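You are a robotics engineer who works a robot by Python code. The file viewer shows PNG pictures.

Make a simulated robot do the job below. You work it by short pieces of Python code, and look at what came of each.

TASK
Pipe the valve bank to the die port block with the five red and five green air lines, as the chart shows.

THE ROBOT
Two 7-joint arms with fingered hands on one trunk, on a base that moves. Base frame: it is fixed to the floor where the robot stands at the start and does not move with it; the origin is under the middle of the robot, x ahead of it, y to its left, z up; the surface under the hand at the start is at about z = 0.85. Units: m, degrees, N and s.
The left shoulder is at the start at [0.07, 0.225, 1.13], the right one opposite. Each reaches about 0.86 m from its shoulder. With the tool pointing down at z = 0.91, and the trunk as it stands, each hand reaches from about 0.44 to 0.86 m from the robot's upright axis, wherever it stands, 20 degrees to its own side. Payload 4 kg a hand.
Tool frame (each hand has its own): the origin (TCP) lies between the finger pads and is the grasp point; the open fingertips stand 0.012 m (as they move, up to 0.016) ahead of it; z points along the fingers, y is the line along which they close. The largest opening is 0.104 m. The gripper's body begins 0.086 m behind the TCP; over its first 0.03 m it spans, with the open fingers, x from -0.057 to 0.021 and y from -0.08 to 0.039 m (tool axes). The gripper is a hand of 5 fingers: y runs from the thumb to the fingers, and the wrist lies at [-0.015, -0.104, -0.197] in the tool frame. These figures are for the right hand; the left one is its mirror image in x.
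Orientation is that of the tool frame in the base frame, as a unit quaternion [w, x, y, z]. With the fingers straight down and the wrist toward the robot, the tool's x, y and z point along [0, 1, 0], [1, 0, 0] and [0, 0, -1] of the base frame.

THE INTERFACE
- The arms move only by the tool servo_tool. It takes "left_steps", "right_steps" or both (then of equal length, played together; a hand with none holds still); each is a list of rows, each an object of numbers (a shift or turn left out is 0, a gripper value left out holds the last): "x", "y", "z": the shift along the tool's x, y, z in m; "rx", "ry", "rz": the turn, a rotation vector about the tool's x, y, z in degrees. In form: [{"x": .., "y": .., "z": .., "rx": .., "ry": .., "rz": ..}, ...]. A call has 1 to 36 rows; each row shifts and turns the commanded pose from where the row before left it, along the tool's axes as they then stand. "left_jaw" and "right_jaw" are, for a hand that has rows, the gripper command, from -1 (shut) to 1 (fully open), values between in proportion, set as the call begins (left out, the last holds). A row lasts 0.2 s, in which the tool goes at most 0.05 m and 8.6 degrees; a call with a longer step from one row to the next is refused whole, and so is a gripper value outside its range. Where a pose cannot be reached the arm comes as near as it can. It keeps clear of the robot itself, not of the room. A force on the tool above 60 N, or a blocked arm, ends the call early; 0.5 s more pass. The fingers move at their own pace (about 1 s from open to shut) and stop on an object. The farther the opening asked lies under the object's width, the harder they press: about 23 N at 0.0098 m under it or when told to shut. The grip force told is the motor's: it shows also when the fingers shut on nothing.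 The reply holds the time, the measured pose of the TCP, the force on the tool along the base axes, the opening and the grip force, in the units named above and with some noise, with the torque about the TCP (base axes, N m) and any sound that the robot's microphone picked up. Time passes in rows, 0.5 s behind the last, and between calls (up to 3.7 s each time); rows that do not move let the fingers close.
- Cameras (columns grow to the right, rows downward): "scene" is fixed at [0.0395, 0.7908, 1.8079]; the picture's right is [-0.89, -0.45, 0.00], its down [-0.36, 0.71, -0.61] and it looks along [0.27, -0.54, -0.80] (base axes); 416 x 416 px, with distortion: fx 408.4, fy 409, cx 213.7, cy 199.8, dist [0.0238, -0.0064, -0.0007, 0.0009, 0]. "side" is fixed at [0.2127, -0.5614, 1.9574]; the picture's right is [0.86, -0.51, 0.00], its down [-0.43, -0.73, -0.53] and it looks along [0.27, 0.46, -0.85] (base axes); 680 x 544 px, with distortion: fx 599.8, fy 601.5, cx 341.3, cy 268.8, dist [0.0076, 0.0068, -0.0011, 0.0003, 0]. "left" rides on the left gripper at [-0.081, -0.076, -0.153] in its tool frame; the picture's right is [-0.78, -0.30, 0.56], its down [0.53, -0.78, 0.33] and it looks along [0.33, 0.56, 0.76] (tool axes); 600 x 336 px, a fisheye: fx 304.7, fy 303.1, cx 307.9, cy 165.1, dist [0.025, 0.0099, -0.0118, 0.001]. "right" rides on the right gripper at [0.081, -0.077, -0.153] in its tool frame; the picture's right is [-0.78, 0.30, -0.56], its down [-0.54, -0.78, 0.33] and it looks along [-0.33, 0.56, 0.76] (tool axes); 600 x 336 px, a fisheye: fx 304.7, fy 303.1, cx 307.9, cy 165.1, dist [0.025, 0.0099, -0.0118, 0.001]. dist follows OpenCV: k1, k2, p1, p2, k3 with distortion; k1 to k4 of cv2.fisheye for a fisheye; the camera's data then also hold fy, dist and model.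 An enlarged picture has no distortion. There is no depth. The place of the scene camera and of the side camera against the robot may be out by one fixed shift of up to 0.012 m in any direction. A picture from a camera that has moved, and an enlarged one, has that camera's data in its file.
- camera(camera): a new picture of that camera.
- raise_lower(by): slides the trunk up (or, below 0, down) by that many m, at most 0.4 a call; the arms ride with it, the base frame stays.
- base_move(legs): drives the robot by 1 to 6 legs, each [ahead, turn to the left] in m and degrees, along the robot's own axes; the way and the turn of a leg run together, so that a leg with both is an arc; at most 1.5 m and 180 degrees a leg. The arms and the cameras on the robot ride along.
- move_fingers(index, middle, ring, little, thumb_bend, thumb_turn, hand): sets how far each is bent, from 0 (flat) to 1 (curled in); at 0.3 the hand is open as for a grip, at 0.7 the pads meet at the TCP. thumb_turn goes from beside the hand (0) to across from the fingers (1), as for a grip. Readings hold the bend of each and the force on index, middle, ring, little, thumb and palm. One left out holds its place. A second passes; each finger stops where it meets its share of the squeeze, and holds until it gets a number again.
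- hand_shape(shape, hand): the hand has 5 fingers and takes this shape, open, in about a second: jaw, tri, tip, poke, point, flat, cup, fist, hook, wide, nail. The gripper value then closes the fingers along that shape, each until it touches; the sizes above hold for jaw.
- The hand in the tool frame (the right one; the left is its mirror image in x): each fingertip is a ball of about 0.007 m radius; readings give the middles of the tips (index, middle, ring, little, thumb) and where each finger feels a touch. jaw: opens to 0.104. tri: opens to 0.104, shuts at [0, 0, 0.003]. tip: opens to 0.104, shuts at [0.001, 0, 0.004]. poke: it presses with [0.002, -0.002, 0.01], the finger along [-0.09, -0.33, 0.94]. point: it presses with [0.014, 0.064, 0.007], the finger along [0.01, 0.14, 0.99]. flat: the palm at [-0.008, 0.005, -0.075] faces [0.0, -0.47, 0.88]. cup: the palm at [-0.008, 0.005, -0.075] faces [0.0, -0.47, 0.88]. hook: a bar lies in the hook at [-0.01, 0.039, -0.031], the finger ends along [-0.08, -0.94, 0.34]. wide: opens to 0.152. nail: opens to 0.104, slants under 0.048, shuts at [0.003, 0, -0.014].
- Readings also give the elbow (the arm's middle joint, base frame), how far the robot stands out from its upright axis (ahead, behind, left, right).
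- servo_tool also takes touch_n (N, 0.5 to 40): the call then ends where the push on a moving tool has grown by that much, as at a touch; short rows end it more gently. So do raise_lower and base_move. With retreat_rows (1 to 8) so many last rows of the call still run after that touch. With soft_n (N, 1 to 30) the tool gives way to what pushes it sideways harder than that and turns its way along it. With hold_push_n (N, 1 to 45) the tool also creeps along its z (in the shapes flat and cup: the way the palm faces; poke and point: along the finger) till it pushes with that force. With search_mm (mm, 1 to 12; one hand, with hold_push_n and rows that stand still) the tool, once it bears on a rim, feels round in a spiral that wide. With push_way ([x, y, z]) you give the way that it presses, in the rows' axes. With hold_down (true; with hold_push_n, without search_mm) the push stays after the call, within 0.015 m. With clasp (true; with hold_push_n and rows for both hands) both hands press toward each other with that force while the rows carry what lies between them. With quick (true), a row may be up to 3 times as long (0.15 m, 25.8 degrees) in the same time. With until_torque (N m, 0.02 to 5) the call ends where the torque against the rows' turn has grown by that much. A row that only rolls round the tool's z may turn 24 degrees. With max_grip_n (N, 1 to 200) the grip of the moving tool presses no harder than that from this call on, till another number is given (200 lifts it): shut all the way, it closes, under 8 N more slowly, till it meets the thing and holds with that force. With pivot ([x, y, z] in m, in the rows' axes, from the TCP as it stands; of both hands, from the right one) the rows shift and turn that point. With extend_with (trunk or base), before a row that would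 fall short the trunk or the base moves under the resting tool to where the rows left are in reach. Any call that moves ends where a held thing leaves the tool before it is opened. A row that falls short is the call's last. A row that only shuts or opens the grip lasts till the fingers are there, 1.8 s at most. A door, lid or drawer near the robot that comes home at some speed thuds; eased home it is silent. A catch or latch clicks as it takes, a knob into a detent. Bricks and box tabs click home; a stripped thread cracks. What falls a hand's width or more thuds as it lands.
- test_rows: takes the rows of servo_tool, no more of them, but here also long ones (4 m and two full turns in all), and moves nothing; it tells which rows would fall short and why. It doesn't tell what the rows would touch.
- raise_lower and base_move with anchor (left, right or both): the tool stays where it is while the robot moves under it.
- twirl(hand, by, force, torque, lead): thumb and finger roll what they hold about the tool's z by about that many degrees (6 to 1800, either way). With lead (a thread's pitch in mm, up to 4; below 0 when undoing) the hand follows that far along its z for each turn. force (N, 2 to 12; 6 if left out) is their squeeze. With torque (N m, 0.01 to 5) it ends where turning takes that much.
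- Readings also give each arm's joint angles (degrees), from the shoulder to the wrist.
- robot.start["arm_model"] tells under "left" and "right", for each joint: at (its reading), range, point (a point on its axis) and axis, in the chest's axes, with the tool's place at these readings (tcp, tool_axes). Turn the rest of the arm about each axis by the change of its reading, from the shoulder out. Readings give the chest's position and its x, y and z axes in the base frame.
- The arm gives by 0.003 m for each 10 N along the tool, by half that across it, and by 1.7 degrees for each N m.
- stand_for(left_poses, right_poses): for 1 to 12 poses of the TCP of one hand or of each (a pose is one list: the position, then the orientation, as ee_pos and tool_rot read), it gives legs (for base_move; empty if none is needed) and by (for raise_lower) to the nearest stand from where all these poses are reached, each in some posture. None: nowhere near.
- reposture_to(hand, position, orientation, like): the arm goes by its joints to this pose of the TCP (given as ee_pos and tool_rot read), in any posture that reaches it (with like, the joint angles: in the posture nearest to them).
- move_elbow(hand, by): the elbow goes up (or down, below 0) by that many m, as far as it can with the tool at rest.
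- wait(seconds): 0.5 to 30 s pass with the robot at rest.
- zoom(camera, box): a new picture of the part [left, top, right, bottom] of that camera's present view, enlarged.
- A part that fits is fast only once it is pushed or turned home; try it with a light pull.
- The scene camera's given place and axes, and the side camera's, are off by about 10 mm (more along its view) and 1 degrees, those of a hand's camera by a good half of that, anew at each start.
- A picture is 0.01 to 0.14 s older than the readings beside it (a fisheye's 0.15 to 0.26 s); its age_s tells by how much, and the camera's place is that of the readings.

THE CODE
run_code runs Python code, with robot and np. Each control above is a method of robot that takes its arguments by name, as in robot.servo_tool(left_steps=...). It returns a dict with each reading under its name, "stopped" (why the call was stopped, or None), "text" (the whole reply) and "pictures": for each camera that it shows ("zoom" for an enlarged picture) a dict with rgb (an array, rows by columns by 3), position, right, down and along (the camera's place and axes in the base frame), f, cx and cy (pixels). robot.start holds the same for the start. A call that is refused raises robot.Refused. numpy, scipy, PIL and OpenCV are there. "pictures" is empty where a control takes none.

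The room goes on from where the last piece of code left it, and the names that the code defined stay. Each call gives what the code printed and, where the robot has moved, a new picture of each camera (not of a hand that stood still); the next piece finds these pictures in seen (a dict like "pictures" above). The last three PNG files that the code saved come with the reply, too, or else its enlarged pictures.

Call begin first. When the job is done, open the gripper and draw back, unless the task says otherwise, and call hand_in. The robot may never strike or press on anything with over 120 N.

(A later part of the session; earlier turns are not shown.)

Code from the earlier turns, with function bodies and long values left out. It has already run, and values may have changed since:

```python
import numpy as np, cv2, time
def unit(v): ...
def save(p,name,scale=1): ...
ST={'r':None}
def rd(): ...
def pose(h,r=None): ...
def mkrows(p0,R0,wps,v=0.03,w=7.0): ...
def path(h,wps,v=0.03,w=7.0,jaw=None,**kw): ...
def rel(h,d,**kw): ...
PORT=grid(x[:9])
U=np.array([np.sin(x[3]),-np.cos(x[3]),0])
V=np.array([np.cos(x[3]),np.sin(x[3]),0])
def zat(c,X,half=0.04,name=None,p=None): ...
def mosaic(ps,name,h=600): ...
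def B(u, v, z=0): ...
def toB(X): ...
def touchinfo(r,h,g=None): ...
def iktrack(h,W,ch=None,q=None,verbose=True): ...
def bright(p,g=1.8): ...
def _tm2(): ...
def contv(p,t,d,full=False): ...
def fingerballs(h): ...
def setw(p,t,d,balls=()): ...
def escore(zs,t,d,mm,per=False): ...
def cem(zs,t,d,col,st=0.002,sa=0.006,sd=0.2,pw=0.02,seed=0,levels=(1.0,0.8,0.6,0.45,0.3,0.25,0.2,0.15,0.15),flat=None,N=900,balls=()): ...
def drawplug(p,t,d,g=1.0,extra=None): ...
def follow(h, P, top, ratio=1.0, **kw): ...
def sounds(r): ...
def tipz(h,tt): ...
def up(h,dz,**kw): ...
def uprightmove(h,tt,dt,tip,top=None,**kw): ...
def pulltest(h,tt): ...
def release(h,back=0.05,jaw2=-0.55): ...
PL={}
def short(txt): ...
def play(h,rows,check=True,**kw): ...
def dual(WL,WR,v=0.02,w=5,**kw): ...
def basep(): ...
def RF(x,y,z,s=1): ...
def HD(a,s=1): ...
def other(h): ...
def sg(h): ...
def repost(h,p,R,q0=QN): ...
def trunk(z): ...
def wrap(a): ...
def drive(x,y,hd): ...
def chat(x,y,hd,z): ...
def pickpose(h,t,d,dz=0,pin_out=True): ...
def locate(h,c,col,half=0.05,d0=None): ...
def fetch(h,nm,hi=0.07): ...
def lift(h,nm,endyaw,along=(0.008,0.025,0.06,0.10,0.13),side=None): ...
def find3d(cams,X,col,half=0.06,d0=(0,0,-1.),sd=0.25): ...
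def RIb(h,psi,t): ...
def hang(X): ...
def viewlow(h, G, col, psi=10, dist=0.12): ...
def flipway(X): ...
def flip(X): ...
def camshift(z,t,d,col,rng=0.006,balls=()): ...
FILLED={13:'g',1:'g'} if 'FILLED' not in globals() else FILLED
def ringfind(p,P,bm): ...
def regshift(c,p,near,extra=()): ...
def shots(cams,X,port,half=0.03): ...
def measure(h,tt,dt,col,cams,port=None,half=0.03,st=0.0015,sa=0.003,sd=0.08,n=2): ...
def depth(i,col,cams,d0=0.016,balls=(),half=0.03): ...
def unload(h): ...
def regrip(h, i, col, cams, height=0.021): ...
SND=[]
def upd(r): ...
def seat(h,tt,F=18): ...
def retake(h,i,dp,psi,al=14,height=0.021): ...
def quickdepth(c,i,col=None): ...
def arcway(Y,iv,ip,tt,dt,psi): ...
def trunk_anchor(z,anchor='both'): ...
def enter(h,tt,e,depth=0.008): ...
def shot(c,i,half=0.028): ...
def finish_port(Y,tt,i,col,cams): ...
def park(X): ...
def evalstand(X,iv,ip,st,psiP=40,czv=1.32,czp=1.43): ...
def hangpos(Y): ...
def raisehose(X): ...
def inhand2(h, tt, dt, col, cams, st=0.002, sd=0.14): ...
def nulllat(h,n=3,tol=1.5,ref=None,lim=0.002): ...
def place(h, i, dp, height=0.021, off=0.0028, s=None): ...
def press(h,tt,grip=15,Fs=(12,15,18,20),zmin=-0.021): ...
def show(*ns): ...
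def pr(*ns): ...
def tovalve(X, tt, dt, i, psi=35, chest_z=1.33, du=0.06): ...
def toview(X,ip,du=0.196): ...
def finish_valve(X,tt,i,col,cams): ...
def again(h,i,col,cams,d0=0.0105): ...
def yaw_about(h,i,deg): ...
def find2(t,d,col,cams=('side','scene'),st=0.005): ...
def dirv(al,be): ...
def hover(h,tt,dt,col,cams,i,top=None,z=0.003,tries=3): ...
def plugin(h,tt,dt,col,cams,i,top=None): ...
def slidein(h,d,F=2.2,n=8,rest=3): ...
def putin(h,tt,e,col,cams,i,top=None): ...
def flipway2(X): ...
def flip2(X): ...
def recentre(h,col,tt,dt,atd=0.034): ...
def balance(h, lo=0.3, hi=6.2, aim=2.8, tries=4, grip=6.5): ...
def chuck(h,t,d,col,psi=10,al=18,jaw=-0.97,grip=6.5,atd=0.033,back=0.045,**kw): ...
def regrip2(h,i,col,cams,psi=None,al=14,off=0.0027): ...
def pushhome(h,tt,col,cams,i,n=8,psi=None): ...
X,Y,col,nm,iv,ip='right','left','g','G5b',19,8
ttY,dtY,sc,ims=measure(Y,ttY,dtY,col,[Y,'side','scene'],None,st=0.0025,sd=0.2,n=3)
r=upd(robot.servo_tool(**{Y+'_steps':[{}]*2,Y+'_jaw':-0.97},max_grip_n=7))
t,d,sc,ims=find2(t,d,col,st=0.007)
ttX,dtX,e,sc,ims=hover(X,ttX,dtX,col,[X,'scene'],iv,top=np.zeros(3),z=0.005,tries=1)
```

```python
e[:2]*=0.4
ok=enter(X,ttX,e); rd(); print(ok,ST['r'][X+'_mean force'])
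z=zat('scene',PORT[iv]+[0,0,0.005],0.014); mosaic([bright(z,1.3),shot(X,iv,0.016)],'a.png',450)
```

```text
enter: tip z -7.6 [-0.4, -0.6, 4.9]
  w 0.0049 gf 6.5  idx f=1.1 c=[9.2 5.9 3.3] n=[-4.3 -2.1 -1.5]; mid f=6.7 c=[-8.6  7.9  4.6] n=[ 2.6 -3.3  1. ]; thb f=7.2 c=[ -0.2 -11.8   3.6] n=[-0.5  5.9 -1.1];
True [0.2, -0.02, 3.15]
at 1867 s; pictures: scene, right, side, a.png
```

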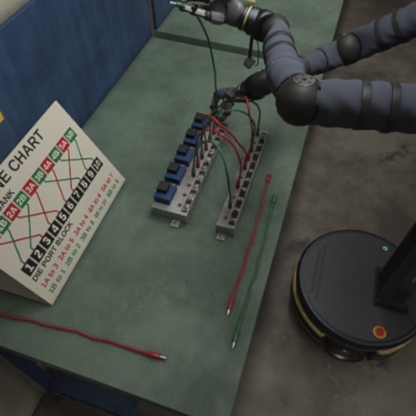

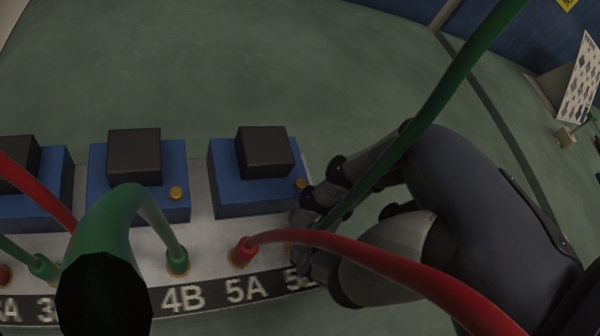

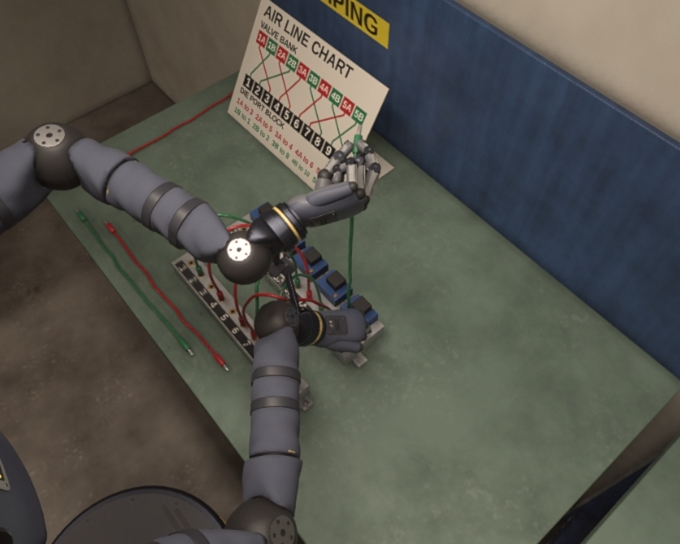

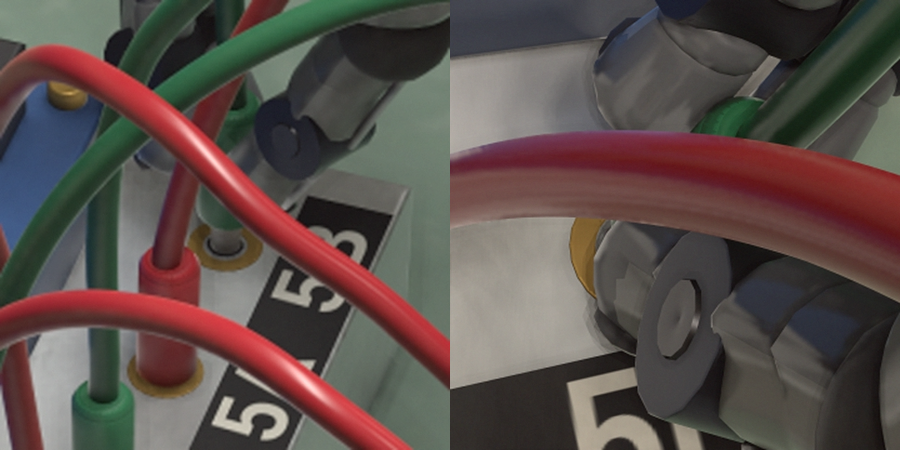

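```python
open('lib36.py','w').write('''
def pushrel(h,tt,i,cams,rise=0.004,aim=2.6):
    # first push, then a regrip by relative moves only (for when the rings are hidden)
    ref=pose(h)[0]
    for k in range(3):
        L=nulllat(h,2,tol=1.1,ref=ref,lim=0.003); p,R=pose(h)
        r=upd(robot.servo_tool(**{h+'_steps':[{}]*7},hold_push_n=7,push_way=(R.T@[0,0,-1.]).tolist())); z=tipz(h,tt); print(' first push tip z %.1f'%(z*1000),r[h+'_ft_force'])
        if z<-0.010: break
    assert z<-0.0085,'not deep enough'
    unload(h); touchinfo(ST['r'],h); F=np.array(ST['r'][h+'_fingertips'])*1000; b=F[1,1]-F[0,1]; m=float(np.clip(aim-b/2.3,0,2.5))*0.001*sg(h); dy=float((F[1,1]+F[0,1])/2+F[4,1])/2*0.001+0.001
    r=upd(robot.servo_tool(**{h+'_steps':[{}]*4,h+'_jaw':-0.76})); touchinfo(r,h)
    p,R=pose(h); hx=unit(R[:,0]*[1,1,0]); hy=unit(R[:,1]*[1,1,0]); mv=m*hx+0.6*dy*hy+[0,0,rise]; print('regrip move',np.round(mv*1000,1))
    play(h,mkrows(p,R,[(p+mv,R)],v=0.002)); rd(); A=[shot(c,i) for c in cams]
    p,R=pose(h); tt=R.T@(PORT[i]-[0,0,0.0105]-p); ok=press(h,tt,grip=15); mosaic(A+[shot(cams[-1],i)],'b.png',300); print('torque',ST['r'][h+'_torque']); touchinfo(ST['r'],h)
    return ok,tt
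'''); exec(open('lib36.py').read())
rel(Y,[0,0,-0.012])
ok,ttX=pushrel(X,ttX,iv,[X,'scene']); print(ok)
```

```text
first push tip z -10.7 [0.3, -1.1, 5.9]
  w 0.005 gf 6.2  idx f=1.2 c=[9.2 5.9 3.3] n=[-5.8 -2.6 -0.8]; mid f=6.2 c=[-8.6  8.2  2.8] n=[ 3.4 -3.4  1.5]; thb f=6.9 c=[ -0.2 -11.8   3.6] n=[-1.4  6.2 -0.9];
  w 0.0112 gf 0.0 
regrip move [-0.1  1.8  4. ]
  w 0.0032 gf 10.5  idx f=1.9 c=[7.  4.1 3. ] n=[-1.5  0.  -2.7]; mid f=7.2 c=[-8.4  9.8  3.7] n=[ 2.6 -3.9 -0.1]; thb f=9.4 c=[ 1.4 -9.1  2.9] n=[-1.4  5.4  0.3];
 push 12 lat [-1.  -0.7] tip z -11.9 [-1.8, -1.3, 10.2] None [] [2.7, 12.1, 0.0, 0.0, 15.2, 0.0]
 push 15 lat [-2.4 -1. ] tip z -14.0 [-2.6, -1.7, 14.2] None [] [3.3, 12.4, 0.1, 0.1, 15.7, 0.1]
 push 18 lat [-1.  -0.5] tip z -20.0 [-0.9, -1.2, 12.1] None ['heard: snap'] [4.4, 13.9, 0.0, 0.0, 15.2, 0.1]
 seat tip z -20.0 -> -21.5 [-2.6, -0.9, 15.6] [4.9, 14.9, 0.1, 0.0, 15.7, 0.0]
snap [(1885.0, 'heard: snap')]
torque [-0.1, -0.06, 0.0]
  w 0.0037 gf 14.6  idx f=4.9 c=[8.  1.9 1.5] n=[-2.4 -0.3 -1.9]; mid f=14.9 c=[-10.1   9.9   4.1] n=[ 4.3 -3.1  2.5]; thb f=15.7 c=[ 2.7 -6.9  1.2] n=[-0.7  5.4  0.3];
True
at 1887 s; pictures: scene, right, left, side, b.png
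```

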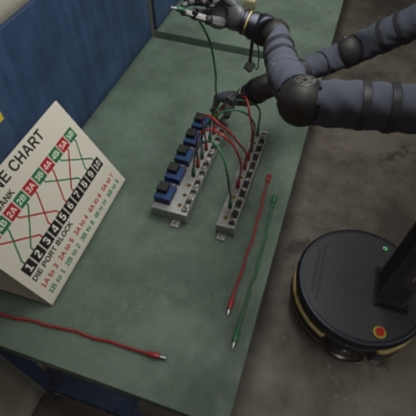

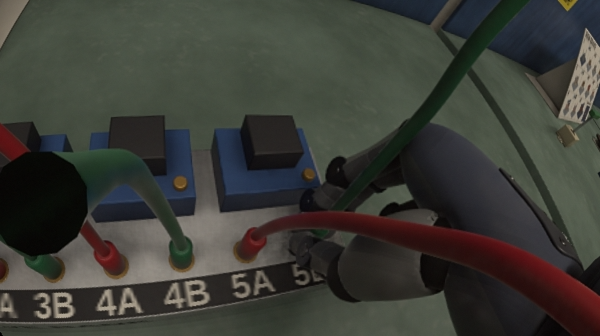

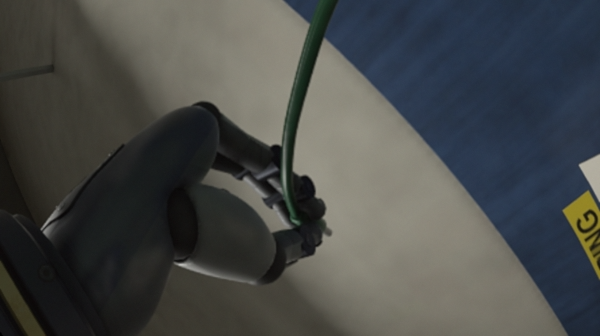

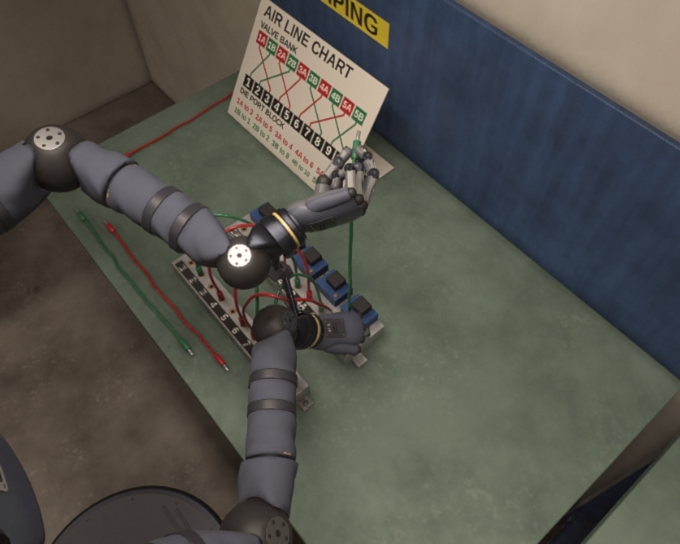

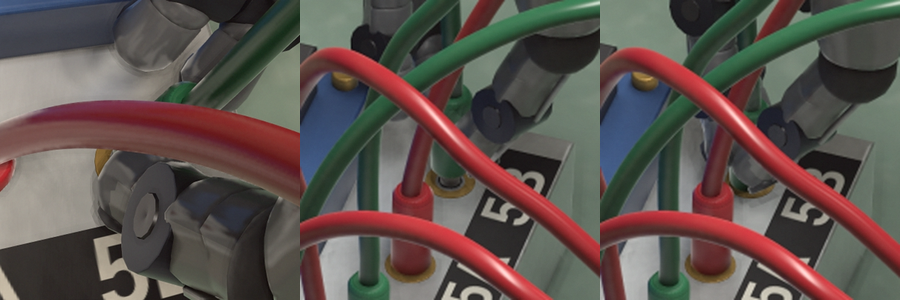

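```python
dp=finish_valve(X,ttX,iv,col,[X,'scene'])
r=toview(X,ip,0.19); show(r,X)
trunk_anchor(1.43); rd()
dp,ims=depth(iv,col,[X,'side','scene']); mosaic(ims,'a.png',330)
ttY,dtY,sc,ims=measure(Y,ttY,dtY,col,[Y,'side','scene'],None,st=0.0025,sd=0.2,n=3); mosaic(ims,'b.png',300); touchinfo(ST['r'],Y)
W=arcway(Y,iv,ip,ttY,dtY,40); iktrack(Y,W); print([np.round(toB(w[0]),3) for w in W],toB(pose(Y)[0]))
```

```text
pull: Fz -3.2 tip z -18.1 []
  w 0.0107 gf 0.1 
  w 0.0223 gf 0.1 
  w 0.0223 gf 0.0 
  reg right [] [0. 0. 0.]
port 19 tip-port mm [ -0.87   1.5  -16.82] tilt [-0.5  2.4] [0.6  0.32]
None pos [0.3771, -0.2928, 0.9502] q [-0.188, 0.743, 0.597, 0.237] F [0.3, -0.4, -0.4] w 0.0223 gf 0.1 J [18.0, 54.3, -44.4, 115.6, 17.6, -47.1, 94.5] elb [0.066, -0.6412, 1.1308]
trunk None 1.4299
  reg right [] [0. 0. 0.]
port 19 tip-port mm [ -1.64   1.87 -15.8 ] tilt [-3.   2.5] [0.37 0.5  0.35]
inhand tip [ 4.   1.8 37.3] alpha 6.6 beta -4.6 [0.31 0.78 0.66]
  w 0.0032 gf 7.2  idx f=4.1 c=[-9.3  4.9  4.1] n=[ 2.9 -0.2 -2.4]; mid f=6.0 c=[9.3 8.1 3.7] n=[-4.2 -1.3  2.5]; thb f=4.9 c=[ 0.4 -8.8  2.1] n=[-0.9  6.4  1.3];
   l [ 77  11 -91  88  -1 -77  10] e 0.00 elb [0.17 0.14 1.36] wr [ 0.31 -0.14  1.33]
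   l [ 68  17 -77  98  18 -89  24] e 0.00 elb [0.14 0.17 1.31] wr [ 0.28 -0.1   1.35]
   l [ 51  19 -65 110  20 -98  54] e 0.00 elb [0.1  0.18 1.23] wr [ 0.23 -0.09  1.33]
   l [ 30  15 -65 109  -3 -98  91] e 0.00 elb [0.02 0.14 1.16] wr [ 0.17 -0.12  1.23]
   l [  29    4  -69   87  -14 -100  104] e 0.00 elb [0.03 0.08 1.14] wr [ 0.2  -0.18  1.15]
   l [ 32   2 -67  78 -12 -93 103] e 0.00 elb [0.04 0.07 1.15] wr [ 0.24 -0.17  1.14]
[array([0.295, 0.168, 1.266]), array([0.254, 0.09 , 1.193]), array([ 0.274, -0.009,  1.133]), array([ 0.293, -0.059,  1.033]), array([ 0.307, -0.044,  0.965]), array([ 0.307, -0.004,  0.953])] [0.2752 0.2035 1.294 ]
at 1906 s; pictures: scene, right, side, a.png, b.png
```

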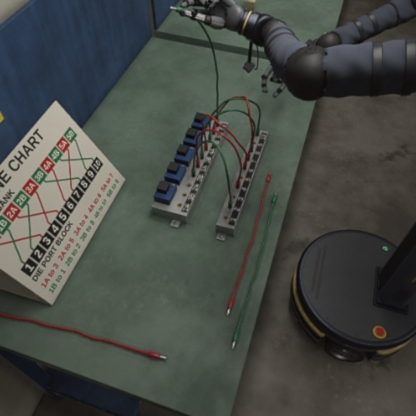

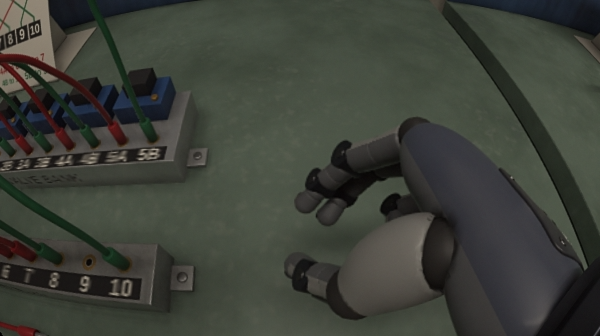

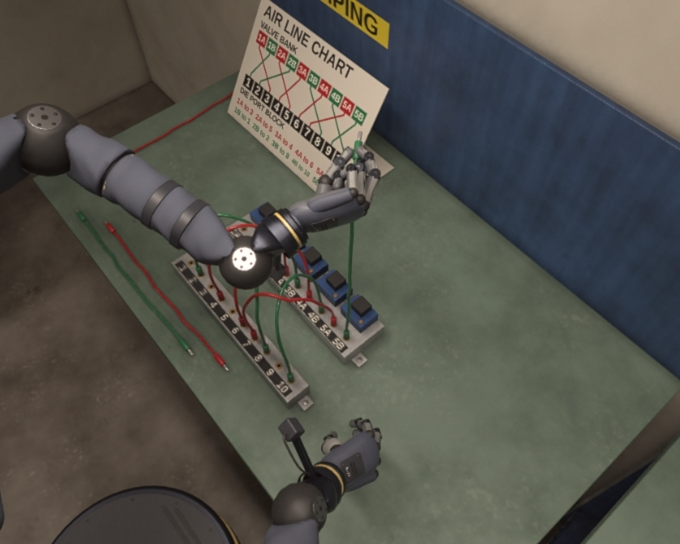

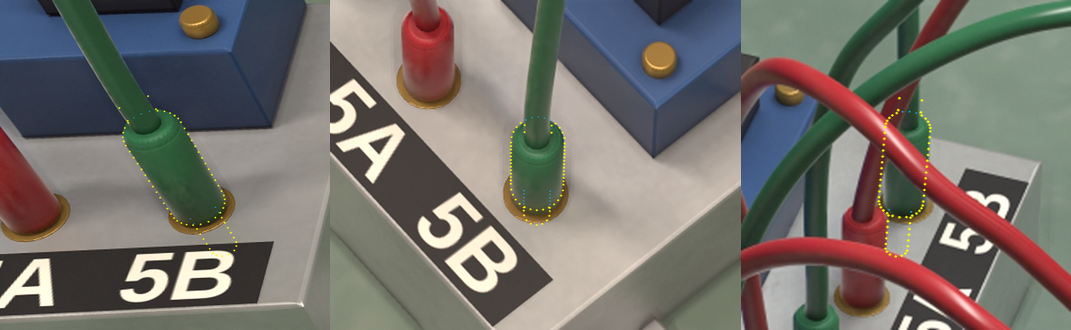

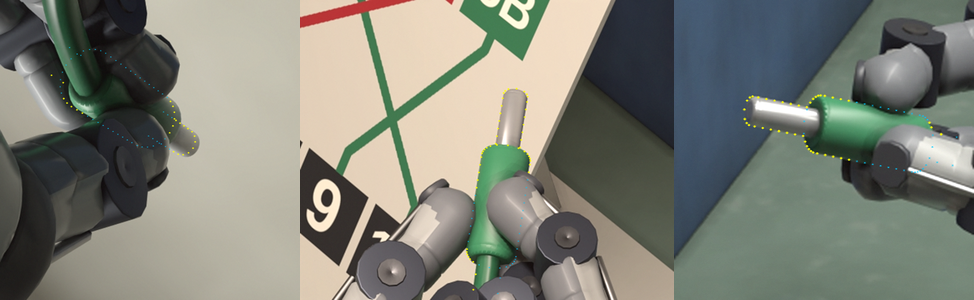

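```python
W[1]=(W[1][0]+0.03*U,W[1][1]); W[2]=(W[2][0]+0.03*U+[0,0,0.012],W[2][1]); W[3]=(W[3][0]+0.02*U-0.005*V,W[3][1]); W[4]=(W[4][0]+0.006*U,W[4][1])
r=path(Y,W[:3],v=.015,w=4); touchinfo(r,Y); r=path(Y,W[3:5],v=.012,w=4); touchinfo(r,Y); r=path(Y,W[5:],v=.005,w=4); touchinfo(r,Y); rd(); rd(); show(ST['r'],Y)
ttY,dtY,sc,ims=measure(Y,ttY,dtY,col,[Y,X,'scene'],PORT[ip],st=.002,sd=.2,n=3); mosaic(ims+[shot('side',ip,0.04)],'a.png',360)
```

```text
w 0.002 gf 4.7  idx f=3.3 c=[-9.3  4.9  4.1] n=[2.2 0.3 0.5]; mid f=6.0 c=[9.3 8.1 3.7] n=[-5.7 -2.1  2. ]; thb f=3.7 c=[-0.6 -8.6  3.2] n=[ 0.5  5.4 -0.1];
  w 0.002 gf 5.2  idx f=2.8 c=[-9.3  4.9  4.1] n=[ 2.6  0.2 -0.1]; mid f=5.5 c=[9.3 8.1 3.7] n=[-4.9 -1.8 -0.4]; thb f=3.4 c=[-0.6 -8.6  3.2] n=[-1.   6.  -0.1];
  w 0.002 gf 5.0  idx f=2.8 c=[-9.3  4.9  4.1] n=[2.4 0.1 0.1]; mid f=5.3 c=[9.3 8.1 3.7] n=[-5.2 -2.2  0.8]; thb f=3.6 c=[-0.6 -8.6  3.2] n=[ 0.2  5.2 -0.1];
None pos [0.3432, -0.107, 0.9521] q [0.067, 0.347, 0.935, 0.019] F [-0.4, 0.3, -0.9] w 0.002 gf 4.8 J [31.1, 1.4, -65.6, 78.2, -13.4, -93.5, 102.2] elb [0.0415, 0.065, 1.1505]
  reg left [8] [-0.5 -0.8 -0.5]
  reg right [8] [-0.5 -0.  -0.1]
inhand tip [-0.6  2.3 38.7] alpha 1.0 beta -0.9 [0.48 0.47 0.22]
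  tip-port u,v,z mm [ 1.62  3.34 23.74] tilt u,v deg [1.8 6.4]
at 1921 s; pictures: scene, left, side, a.png
```

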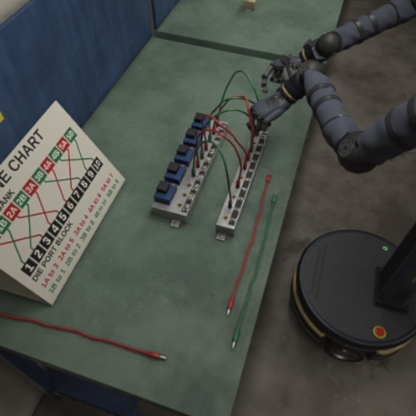

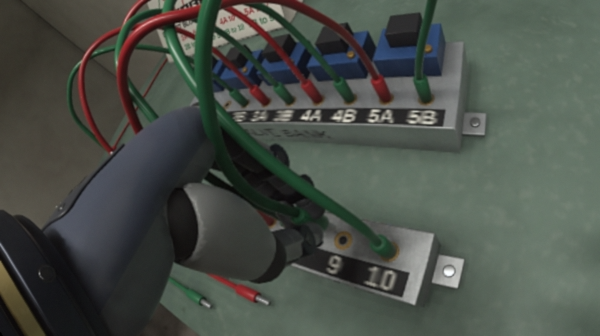

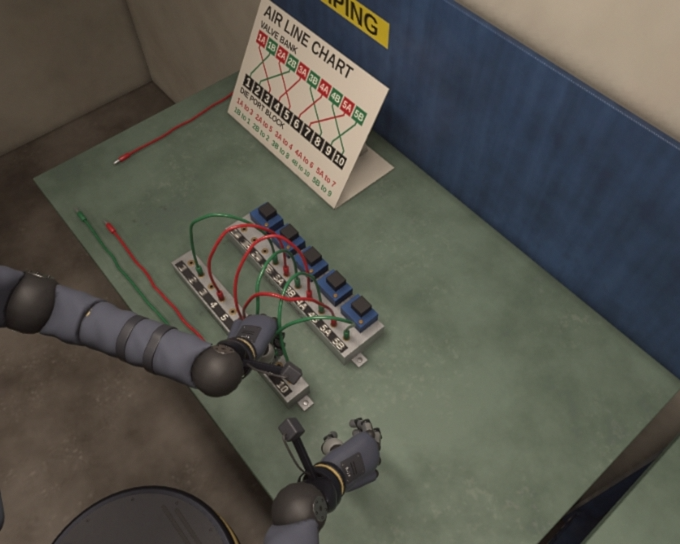

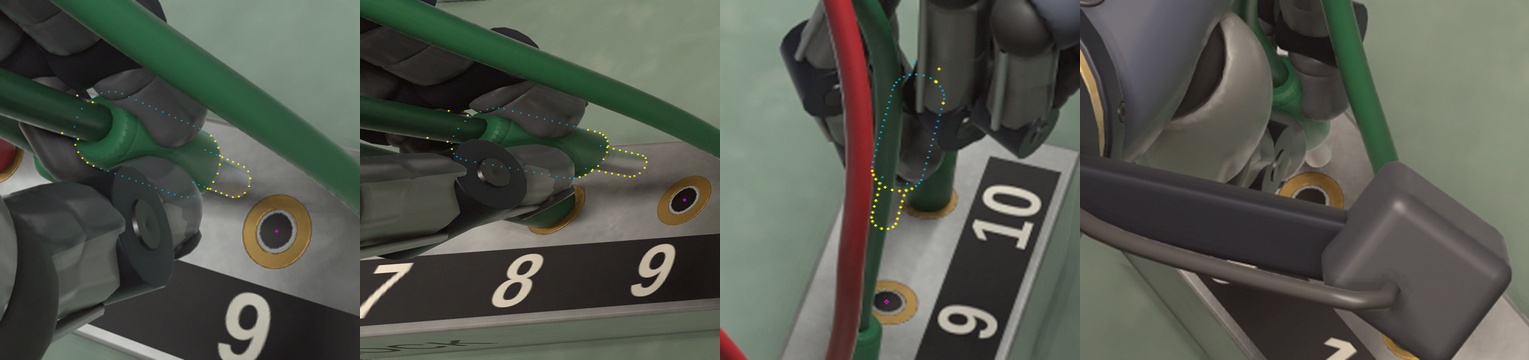

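```python
ttY,dtY,sc,ims=measure(Y,ttY,dtY,col,[Y,X,'side'],PORT[ip],st=.002,sd=.1,n=3)
ttY,dtY,e,sc,ims=hover(Y,ttY,dtY,col,[Y,X,'side'],ip,z=0.015,tries=1); mosaic(ims,'b.png',300)
ttY,dtY,e,sc,ims=hover(Y,ttY,dtY,col,[Y,X,'side'],ip); mosaic(ims+[shot('scene',ip,0.02)],'a.png',360); touchinfo(ST['r'],Y); print(ST['r'][Y+'_mean force'])
```

```text
reg left [8] [-0.5 -0.8 -0.5]
  reg right [8] [-0.4 -0.  -0.1]
inhand tip [-1.1  2.1 38.4] alpha 0.4 beta -1.2 [0.49 0.45 0.38]
  tip-port u,v,z mm [ 2.15  3.41 24.11] tilt u,v deg [2.4 6.6]
  reg left [8] [-0.3 -1.  -0.6]
  reg right [8] [-0.4  0.  -0. ]
inhand tip [ 0.4  2.4 38.4] alpha 0.6 beta 0.0 [0.57 0.53 0.05]
  tip-port u,v,z mm [ 0.45 -0.58 15.09] tilt u,v deg [-0.4  0.6]
  reg left [8] [ 0.4 -1.4 -0.8]
  reg right [8] [-0.5 -0.1 -0.2]
inhand tip [-0.8  1.5 39.4] alpha 0.6 beta 0.0 [0.53 0.54 0.03]
  tip-port u,v,z mm [-0.12  0.33  3.06] tilt u,v deg [-0.2 -0.1]
  w 0.002 gf 4.7  idx f=4.2 c=[-9.3  4.9  4.1] n=[ 2.9 -0.2  0. ]; mid f=5.8 c=[9.4 7.2 4.1] n=[-5.2 -1.2  0.6]; thb f=3.5 c=[-0.6 -8.6  3.2] n=[-0.4  5.6  0.5];
[-0.67, 0.34, 0.4]
at 1925 s; pictures: scene, left, side, b.png, a.png
```

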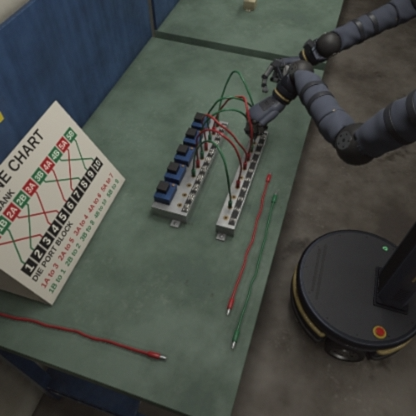

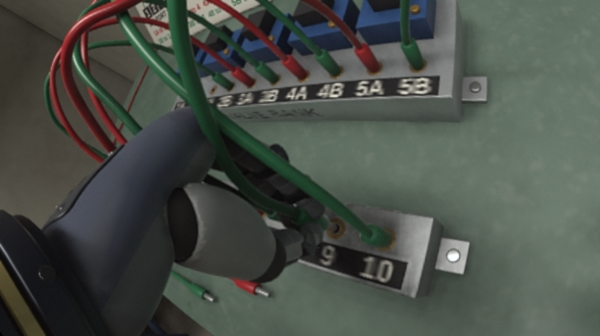

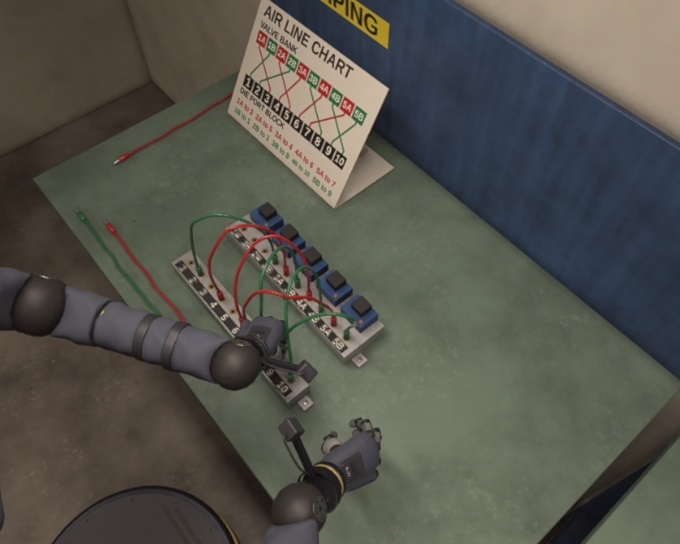

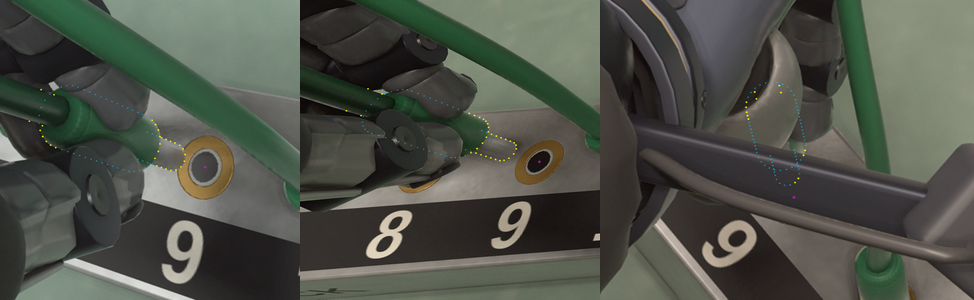

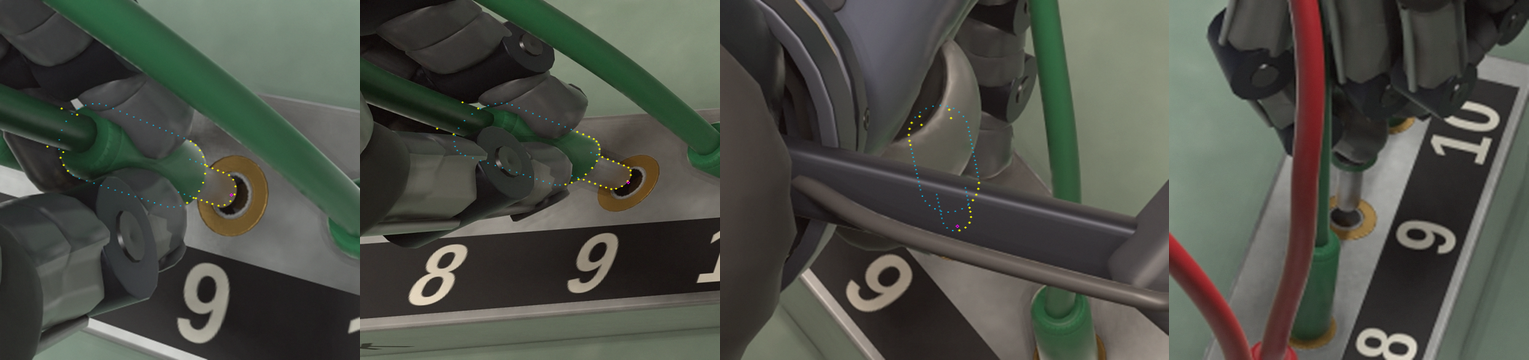

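```python
open('lib37.py','w').write('''
def firstpush(h,tt,F=7):
    ref=pose(h)[0]
    for k in range(3):
        L=nulllat(h,2,tol=1.1,ref=ref,lim=0.003); p,R=pose(h)
        r=upd(robot.servo_tool(**{h+'_steps':[{}]*7},hold_push_n=F,push_way=(R.T@[0,0,-1.]).tolist())); z=tipz(h,tt); print(' first push tip z %.1f'%(z*1000),r[h+'_ft_force'])
        if z<-0.0105: break
    touchinfo(r,h); return z
'''); exec(open('lib37.py').read())
ok=enter(Y,ttY,e); assert ok
z=firstpush(Y,ttY); rd(); mosaic([shot(c,ip,0.02) for c in(Y,X,'scene')],'a.png',360)
```

```text
enter: tip z -8.7 [-1.0, 0.0, 4.2]
  w 0.0017 gf 7.0  idx f=2.2 c=[-8.9  4.   4.4] n=[ 1.3  0.9 -1.5]; mid f=4.8 c=[11.   5.6  3. ] n=[-5.4 -0.1  1.4]; thb f=5.8 c=[-1.3 -9.3  2.4] n=[ 1.1  6.4 -0.3];
 first push tip z -10.7 [-0.8, 0.7, 4.6]
  w 0.0018 gf 7.2  idx f=3.2 c=[-8.9  4.   4.4] n=[2.1 0.7 1. ]; mid f=5.7 c=[9.1 6.1 3.4] n=[-3.5 -1.2  0.2]; thb f=6.0 c=[-1.5 -7.8  1.4] n=[2.3 4.4 0.6];
at 1931 s; pictures: scene, left, side, a.png
```

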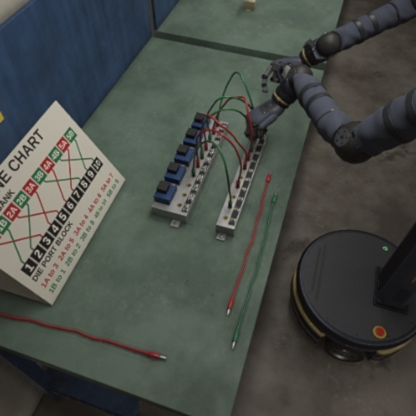

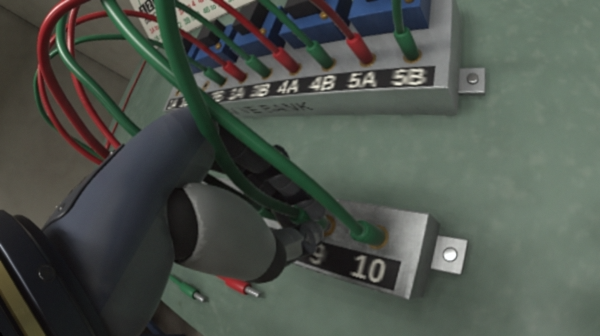

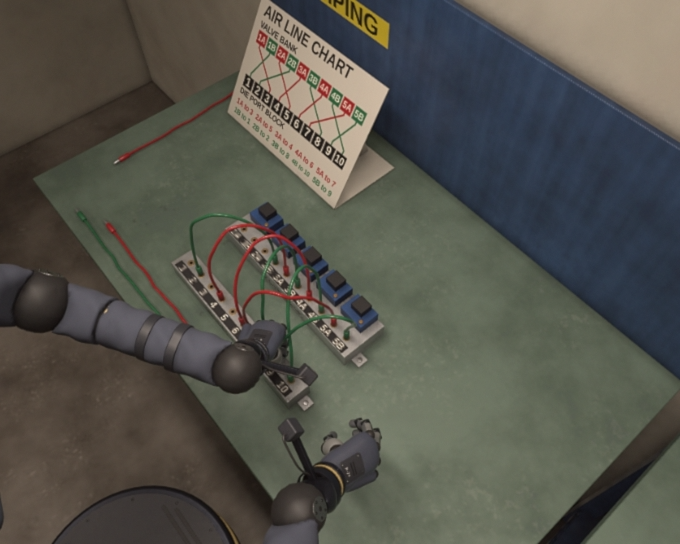

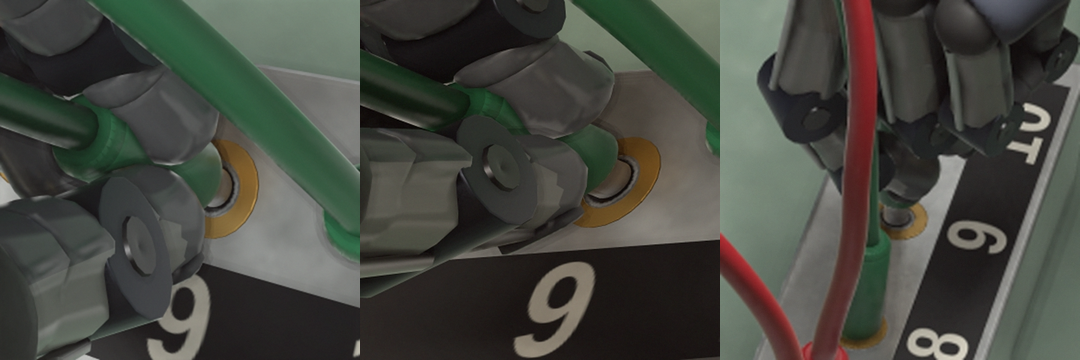

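```python
ok,ttY=regrip2(Y,ip,col,[Y,X],psi=38,al=8,off=0.0024); print(ok)
```

```text
w 0.0125 gf 0.1 
  w 0.0125 gf 0.0 
  reg left [8] [-0.2 -0.7 -0.4]
  reg right [8] [-1.  -0.2 -0.3]
port 8 tip-port mm [-2.54  0.99 -9.99] tilt [-3.7  4.5] [0.42 0.4 ]
place err [-0.   0.7 -0.1]
  w 0.001 gf 14.6  mid f=10.3 c=[8.5 9.7 5.2] n=[-2.  -3.4 -1. ]; thb f=14.6 c=[-1.1 -8.8  2.7] n=[1.1 3.5 0.2];
 push 12 lat [-1.  1.] tip z -13.1 [-0.8, 1.0, 10.1] None [] [0.0, 11.7, 0.0, 0.1, 16.4, 0.0]
 push 15 lat [-1.2  0.6] tip z -16.0 [-1.6, 0.4, 14.4] None [] [0.0, 12.6, 0.0, 0.0, 17.6, 0.0]
 push 18 lat [-0.9  0.3] tip z -21.3 [-1.0, 1.2, 13.5] None ['heard: snap'] [0.0, 13.2, 0.0, 0.1, 18.0, 0.1]
 seat tip z -21.3 -> -23.3 [-0.6, 1.3, 15.2] [0.0, 14.2, 0.1, 0.0, 18.7, 0.1]
snap [(1945.3, 'heard: snap')]
torque [0.15, 0.02, 0.01]
  w 0.0018 gf 14.8  mid f=14.2 c=[8.9 9.2 2.9] n=[-3.3 -3.8  0.6]; thb f=18.7 c=[-2.  -9.1  3.1] n=[ 1.2  3.6 -0.7];
True
at 1947 s; pictures: scene, left, side, b.png
```

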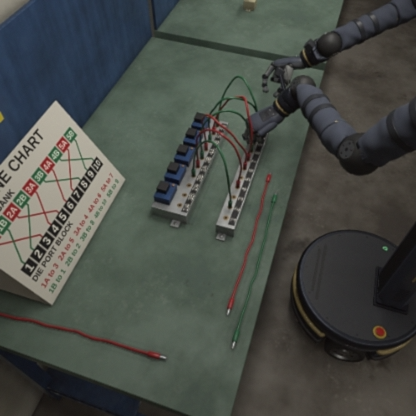

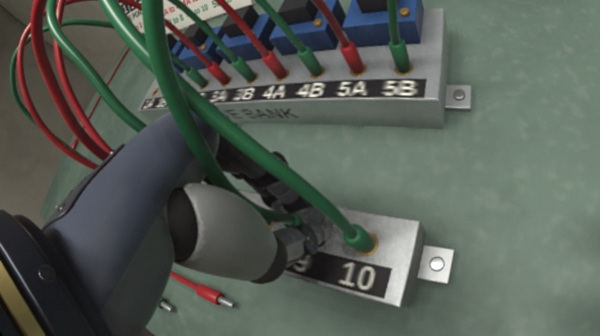

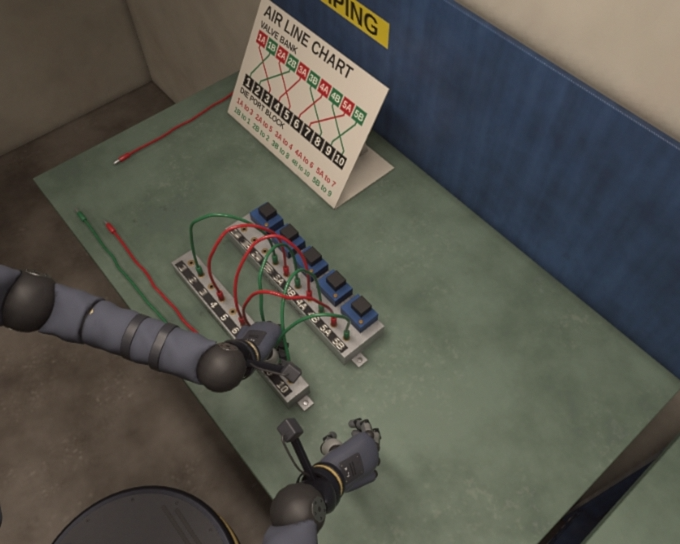

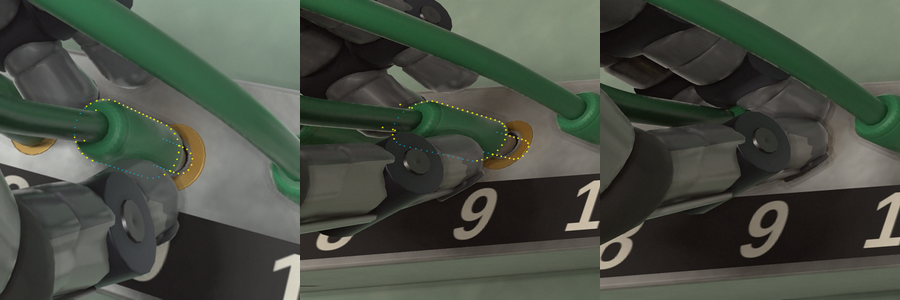

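```python
finish_port(Y,ttY,ip,col,[X,'side'])
dp,ims=depth(ip,col,[X,'side','scene']); mosaic(ims,'a.png',350)
save(bright(zat('scene',B(-0.1,0.1,0.86),0.42),1.3),'b.png')
for k in('R1a','G1a','R2a'): print(k,toB(PL[k][0]),np.degrees(np.arctan2(PL[k][1][1],PL[k][1][0])))
for iv_,ip_ in((12,4),(11,0),(10,2)):
    for st in((-0.2,0.05,10),(-0.21,0.12,10),(-0.22,0.17,8),(-0.2,0.2,0)): evalstand('left',iv_,ip_,st)
```

```text
pull: Fz -2.7 tip z -18.6 []
  w 0.0115 gf 0.0 
  w 0.023 gf 0.0 
STOP: stopped in row 4 (left hand): the force on the tool changed by as much as was asked; the commanded pose now li
  left off target by 6.0 mm 0.2 deg
  w 0.0229 gf 0.1 
STOP: stopped in row 2 (left hand): the force on the tool changed by as much as was asked; the commanded pose now li
  left off target by 60.7 mm 0.1 deg
depth port 8 right 18.4 mm score 0.21
depth port 8 side 17.6 mm score 0.37
  reg right [] [0. 0. 0.]
port 8 tip-port mm [  0.24   0.44 -16.38] tilt [1.3 1.3] [0.31 0.41 0.38]
R1a [-0.2482 -0.081   0.8568] 100.42617598496304
G1a [-0.3202 -0.1148  0.8568] 100.03653542340075
R2a [-0.3871  0.0196  0.8568] -166.32220596221168
(-0.2, 0.05, 10) V [ 52   2 -68  63  10 -76  99] 0.0 top [ 84  18 -92  87 -21 -68   1] 0.0 arc [ 48  33 -61 119  24 -94  52] 0.0 P [ 24  21 -58  96  -7 -84 103] 0.0
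(-0.21, 0.12, 10) V [ 55 -10 -70  49   9 -74 102] 0.0 top [ 84  29 -93  94 -22 -65   3] 0.0 arc [ 56  49 -69 122  33 -82  56] 0.0 P [ 30  36 -67 101   2 -78 110] 0.0
(-0.22, 0.17, 8) V [ 57 -19 -70  36   9 -71 103] 0.0 top [ 84  33 -93  94 -23 -61   4] 0.0 arc [ 61  56 -76 121  37 -73  54] 0.0 P [ 36  42 -73 101   7 -72 112] 0.0
(-0.2, 0.2, 0) V [ 53  -8 -69  53   7 -82 109] 0.0 top [ 83  24 -93  92 -21 -67   1] 0.0 arc [ 62  50 -75 119  38 -72  49] 0.0 P [ 35  37 -71  99   6 -70 105] 0.0
(-0.2, 0.05, 10) V [ 51   8 -67  69  11 -76  98] 0.0 top [ 83  11 -92  82 -20 -70   0] 0.0 arc [  46   14  -61  110   15 -101   51] 0.0 P [ 28  -3 -62  76 -15 -87 106] 0.0
(-0.21, 0.12, 10) V [ 53  -3 -69  58   9 -76 101] 0.0 top [ 84  23 -93  91 -21 -67   2] 0.0 arc [ 51  30 -65 117  24 -95  56] 0.0 P [ 30  11 -66  88  -8 -88 109] 0.0
(-0.22, 0.17, 8) V [ 55 -10 -70  49   8 -75 103] 0.0 top [ 84  27 -93  92 -22 -65   3] 0.0 arc [ 56  38 -70 119  30 -88  57] 0.0 P [ 33  18 -70  92  -2 -85 110] 0.0
(-0.2, 0.2, 0) V [ 51  -1 -68  63   7 -84 108] 0.0 top [ 83  18 -93  90 -21 -71   0] 0.0 arc [ 56  33 -71 118  30 -86  52] 0.0 P [ 31  15 -71  92  -5 -83 105] 0.0
(-0.2, 0.05, 10) V [ 50  13 -66  73  12 -76  96] 0.0 top [ 83   5 -92  76 -20 -70   0] 0.0 arc [  43   16  -57  112   13 -101   47] 0.0 P [ 22   7 -55  88 -16 -85  99] 0.0
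(-0.21, 0.12, 10) V [ 52   3 -68  65  10 -77  99] 0.0 top [ 83  17 -92  87 -21 -69   1] 0.0 arc [ 47  32 -60 119  23 -95  52] 0.0 P [ 24  20 -58  96  -8 -84 102] 0.0
(-0.22, 0.17, 8) V [ 53  -3 -69  58   9 -77 102] 0.0 top [ 84  21 -93  89 -21 -67   2] 0.0 arc [ 52  40 -65 120  30 -87  53] 0.0 P [ 28  28 -62  98  -2 -80 105] 0.0
(-0.2, 0.2, 0) V [ 49   6 -67  71   7 -85 107] 0.0 top [ 83  13 -93  87 -20 -73  -1] 0.0 arc [ 52  35 -66 119  30 -86  48] 0.0 P [ 27  24 -62  97  -3 -78  99] 0.0
at 1963 s; pictures: scene, left, side, a.png, b.png
```

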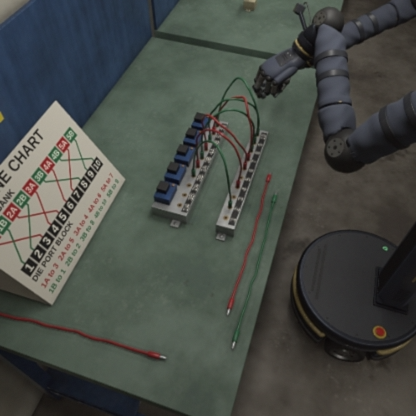

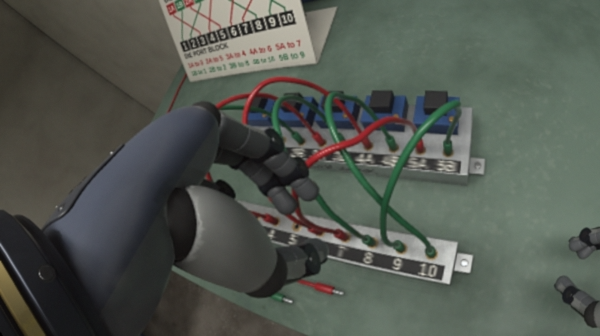

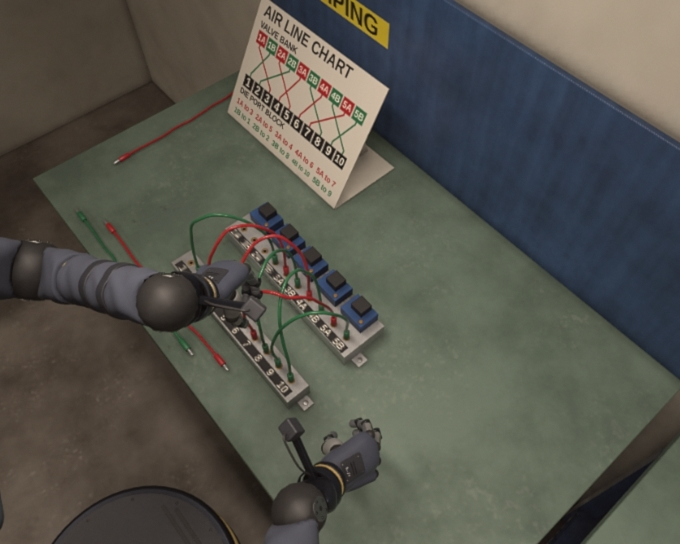

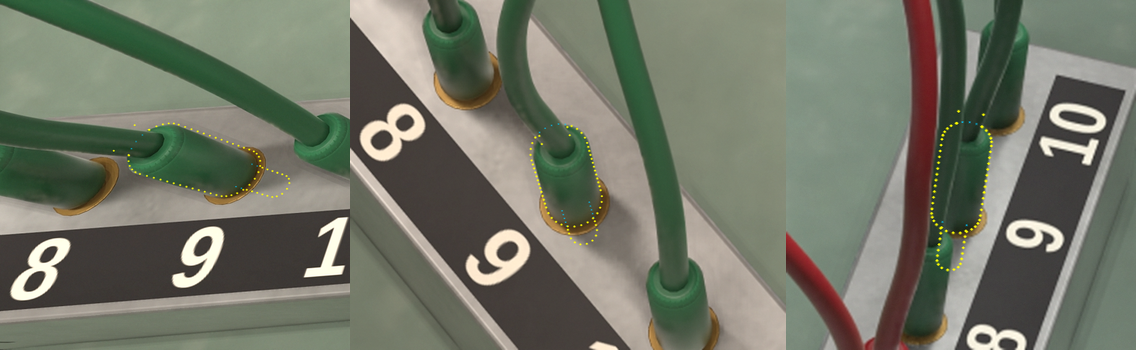

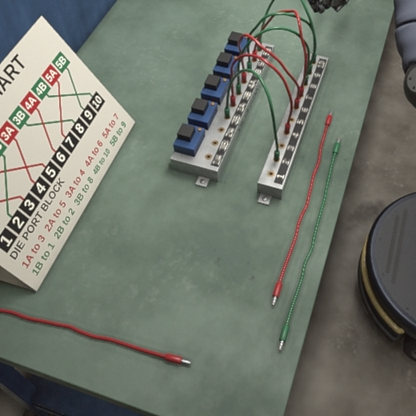

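```python
r=upd(robot.wait(seconds=1)); print(r['left_mean force'],r['left_finger forces'],toB(pose('left')[0]),SND[-3:])
r=rel('left',-0.05*V+[0,0,0.03],v=0.008,touch_n=3); rd(); print(ST['r']['left_mean force'])
A=[]
for i in(5,6,7,8,9):
    dp,ims=depth(i,FILLED[i],['right','side']); A.append(ims[0])
mosaic(A,'a.png',280); save(bright(zat('side',B(0.22,0.07,0.97),0.2),1.2),'b.png')
```

```text
[-0.13, -0.25, -0.19] [0.0, 0.0, 0.0, 0.1, 0.0, 0.0] [ 0.2871 -0.0242  1.107 ] [(1712.1, 'heard: snap'), (1885.0, 'heard: snap'), (1945.3, 'heard: snap')]
[0.14, 0.54, 0.05]
  out of view right
port 5 tip-port mm [ -1.74   0.44 -14.63] tilt [-2.8  1.3] [0.36]
  reg right [] [0. 0. 0.]
port 6 tip-port mm [ -1.78   0.78 -14.83] tilt [-3.2  2.6] [0.48 0.57]
  reg right [] [0. 0. 0.]
port 7 tip-port mm [ -0.8    0.6  -14.43] tilt [-1.6  2.4] [0.28 0.51]
  reg right [] [0. 0. 0.]
port 8 tip-port mm [ -1.38   1.05 -15.52] tilt [-2.2  2.7] [0.32 0.49]
  reg right [] [0. 0. 0.]
port 9 tip-port mm [ -0.9    1.2  -15.71] tilt [-1.6  2.7] [0.33 0.43]
at 1969 s; pictures: scene, left, side, a.png, b.png
```

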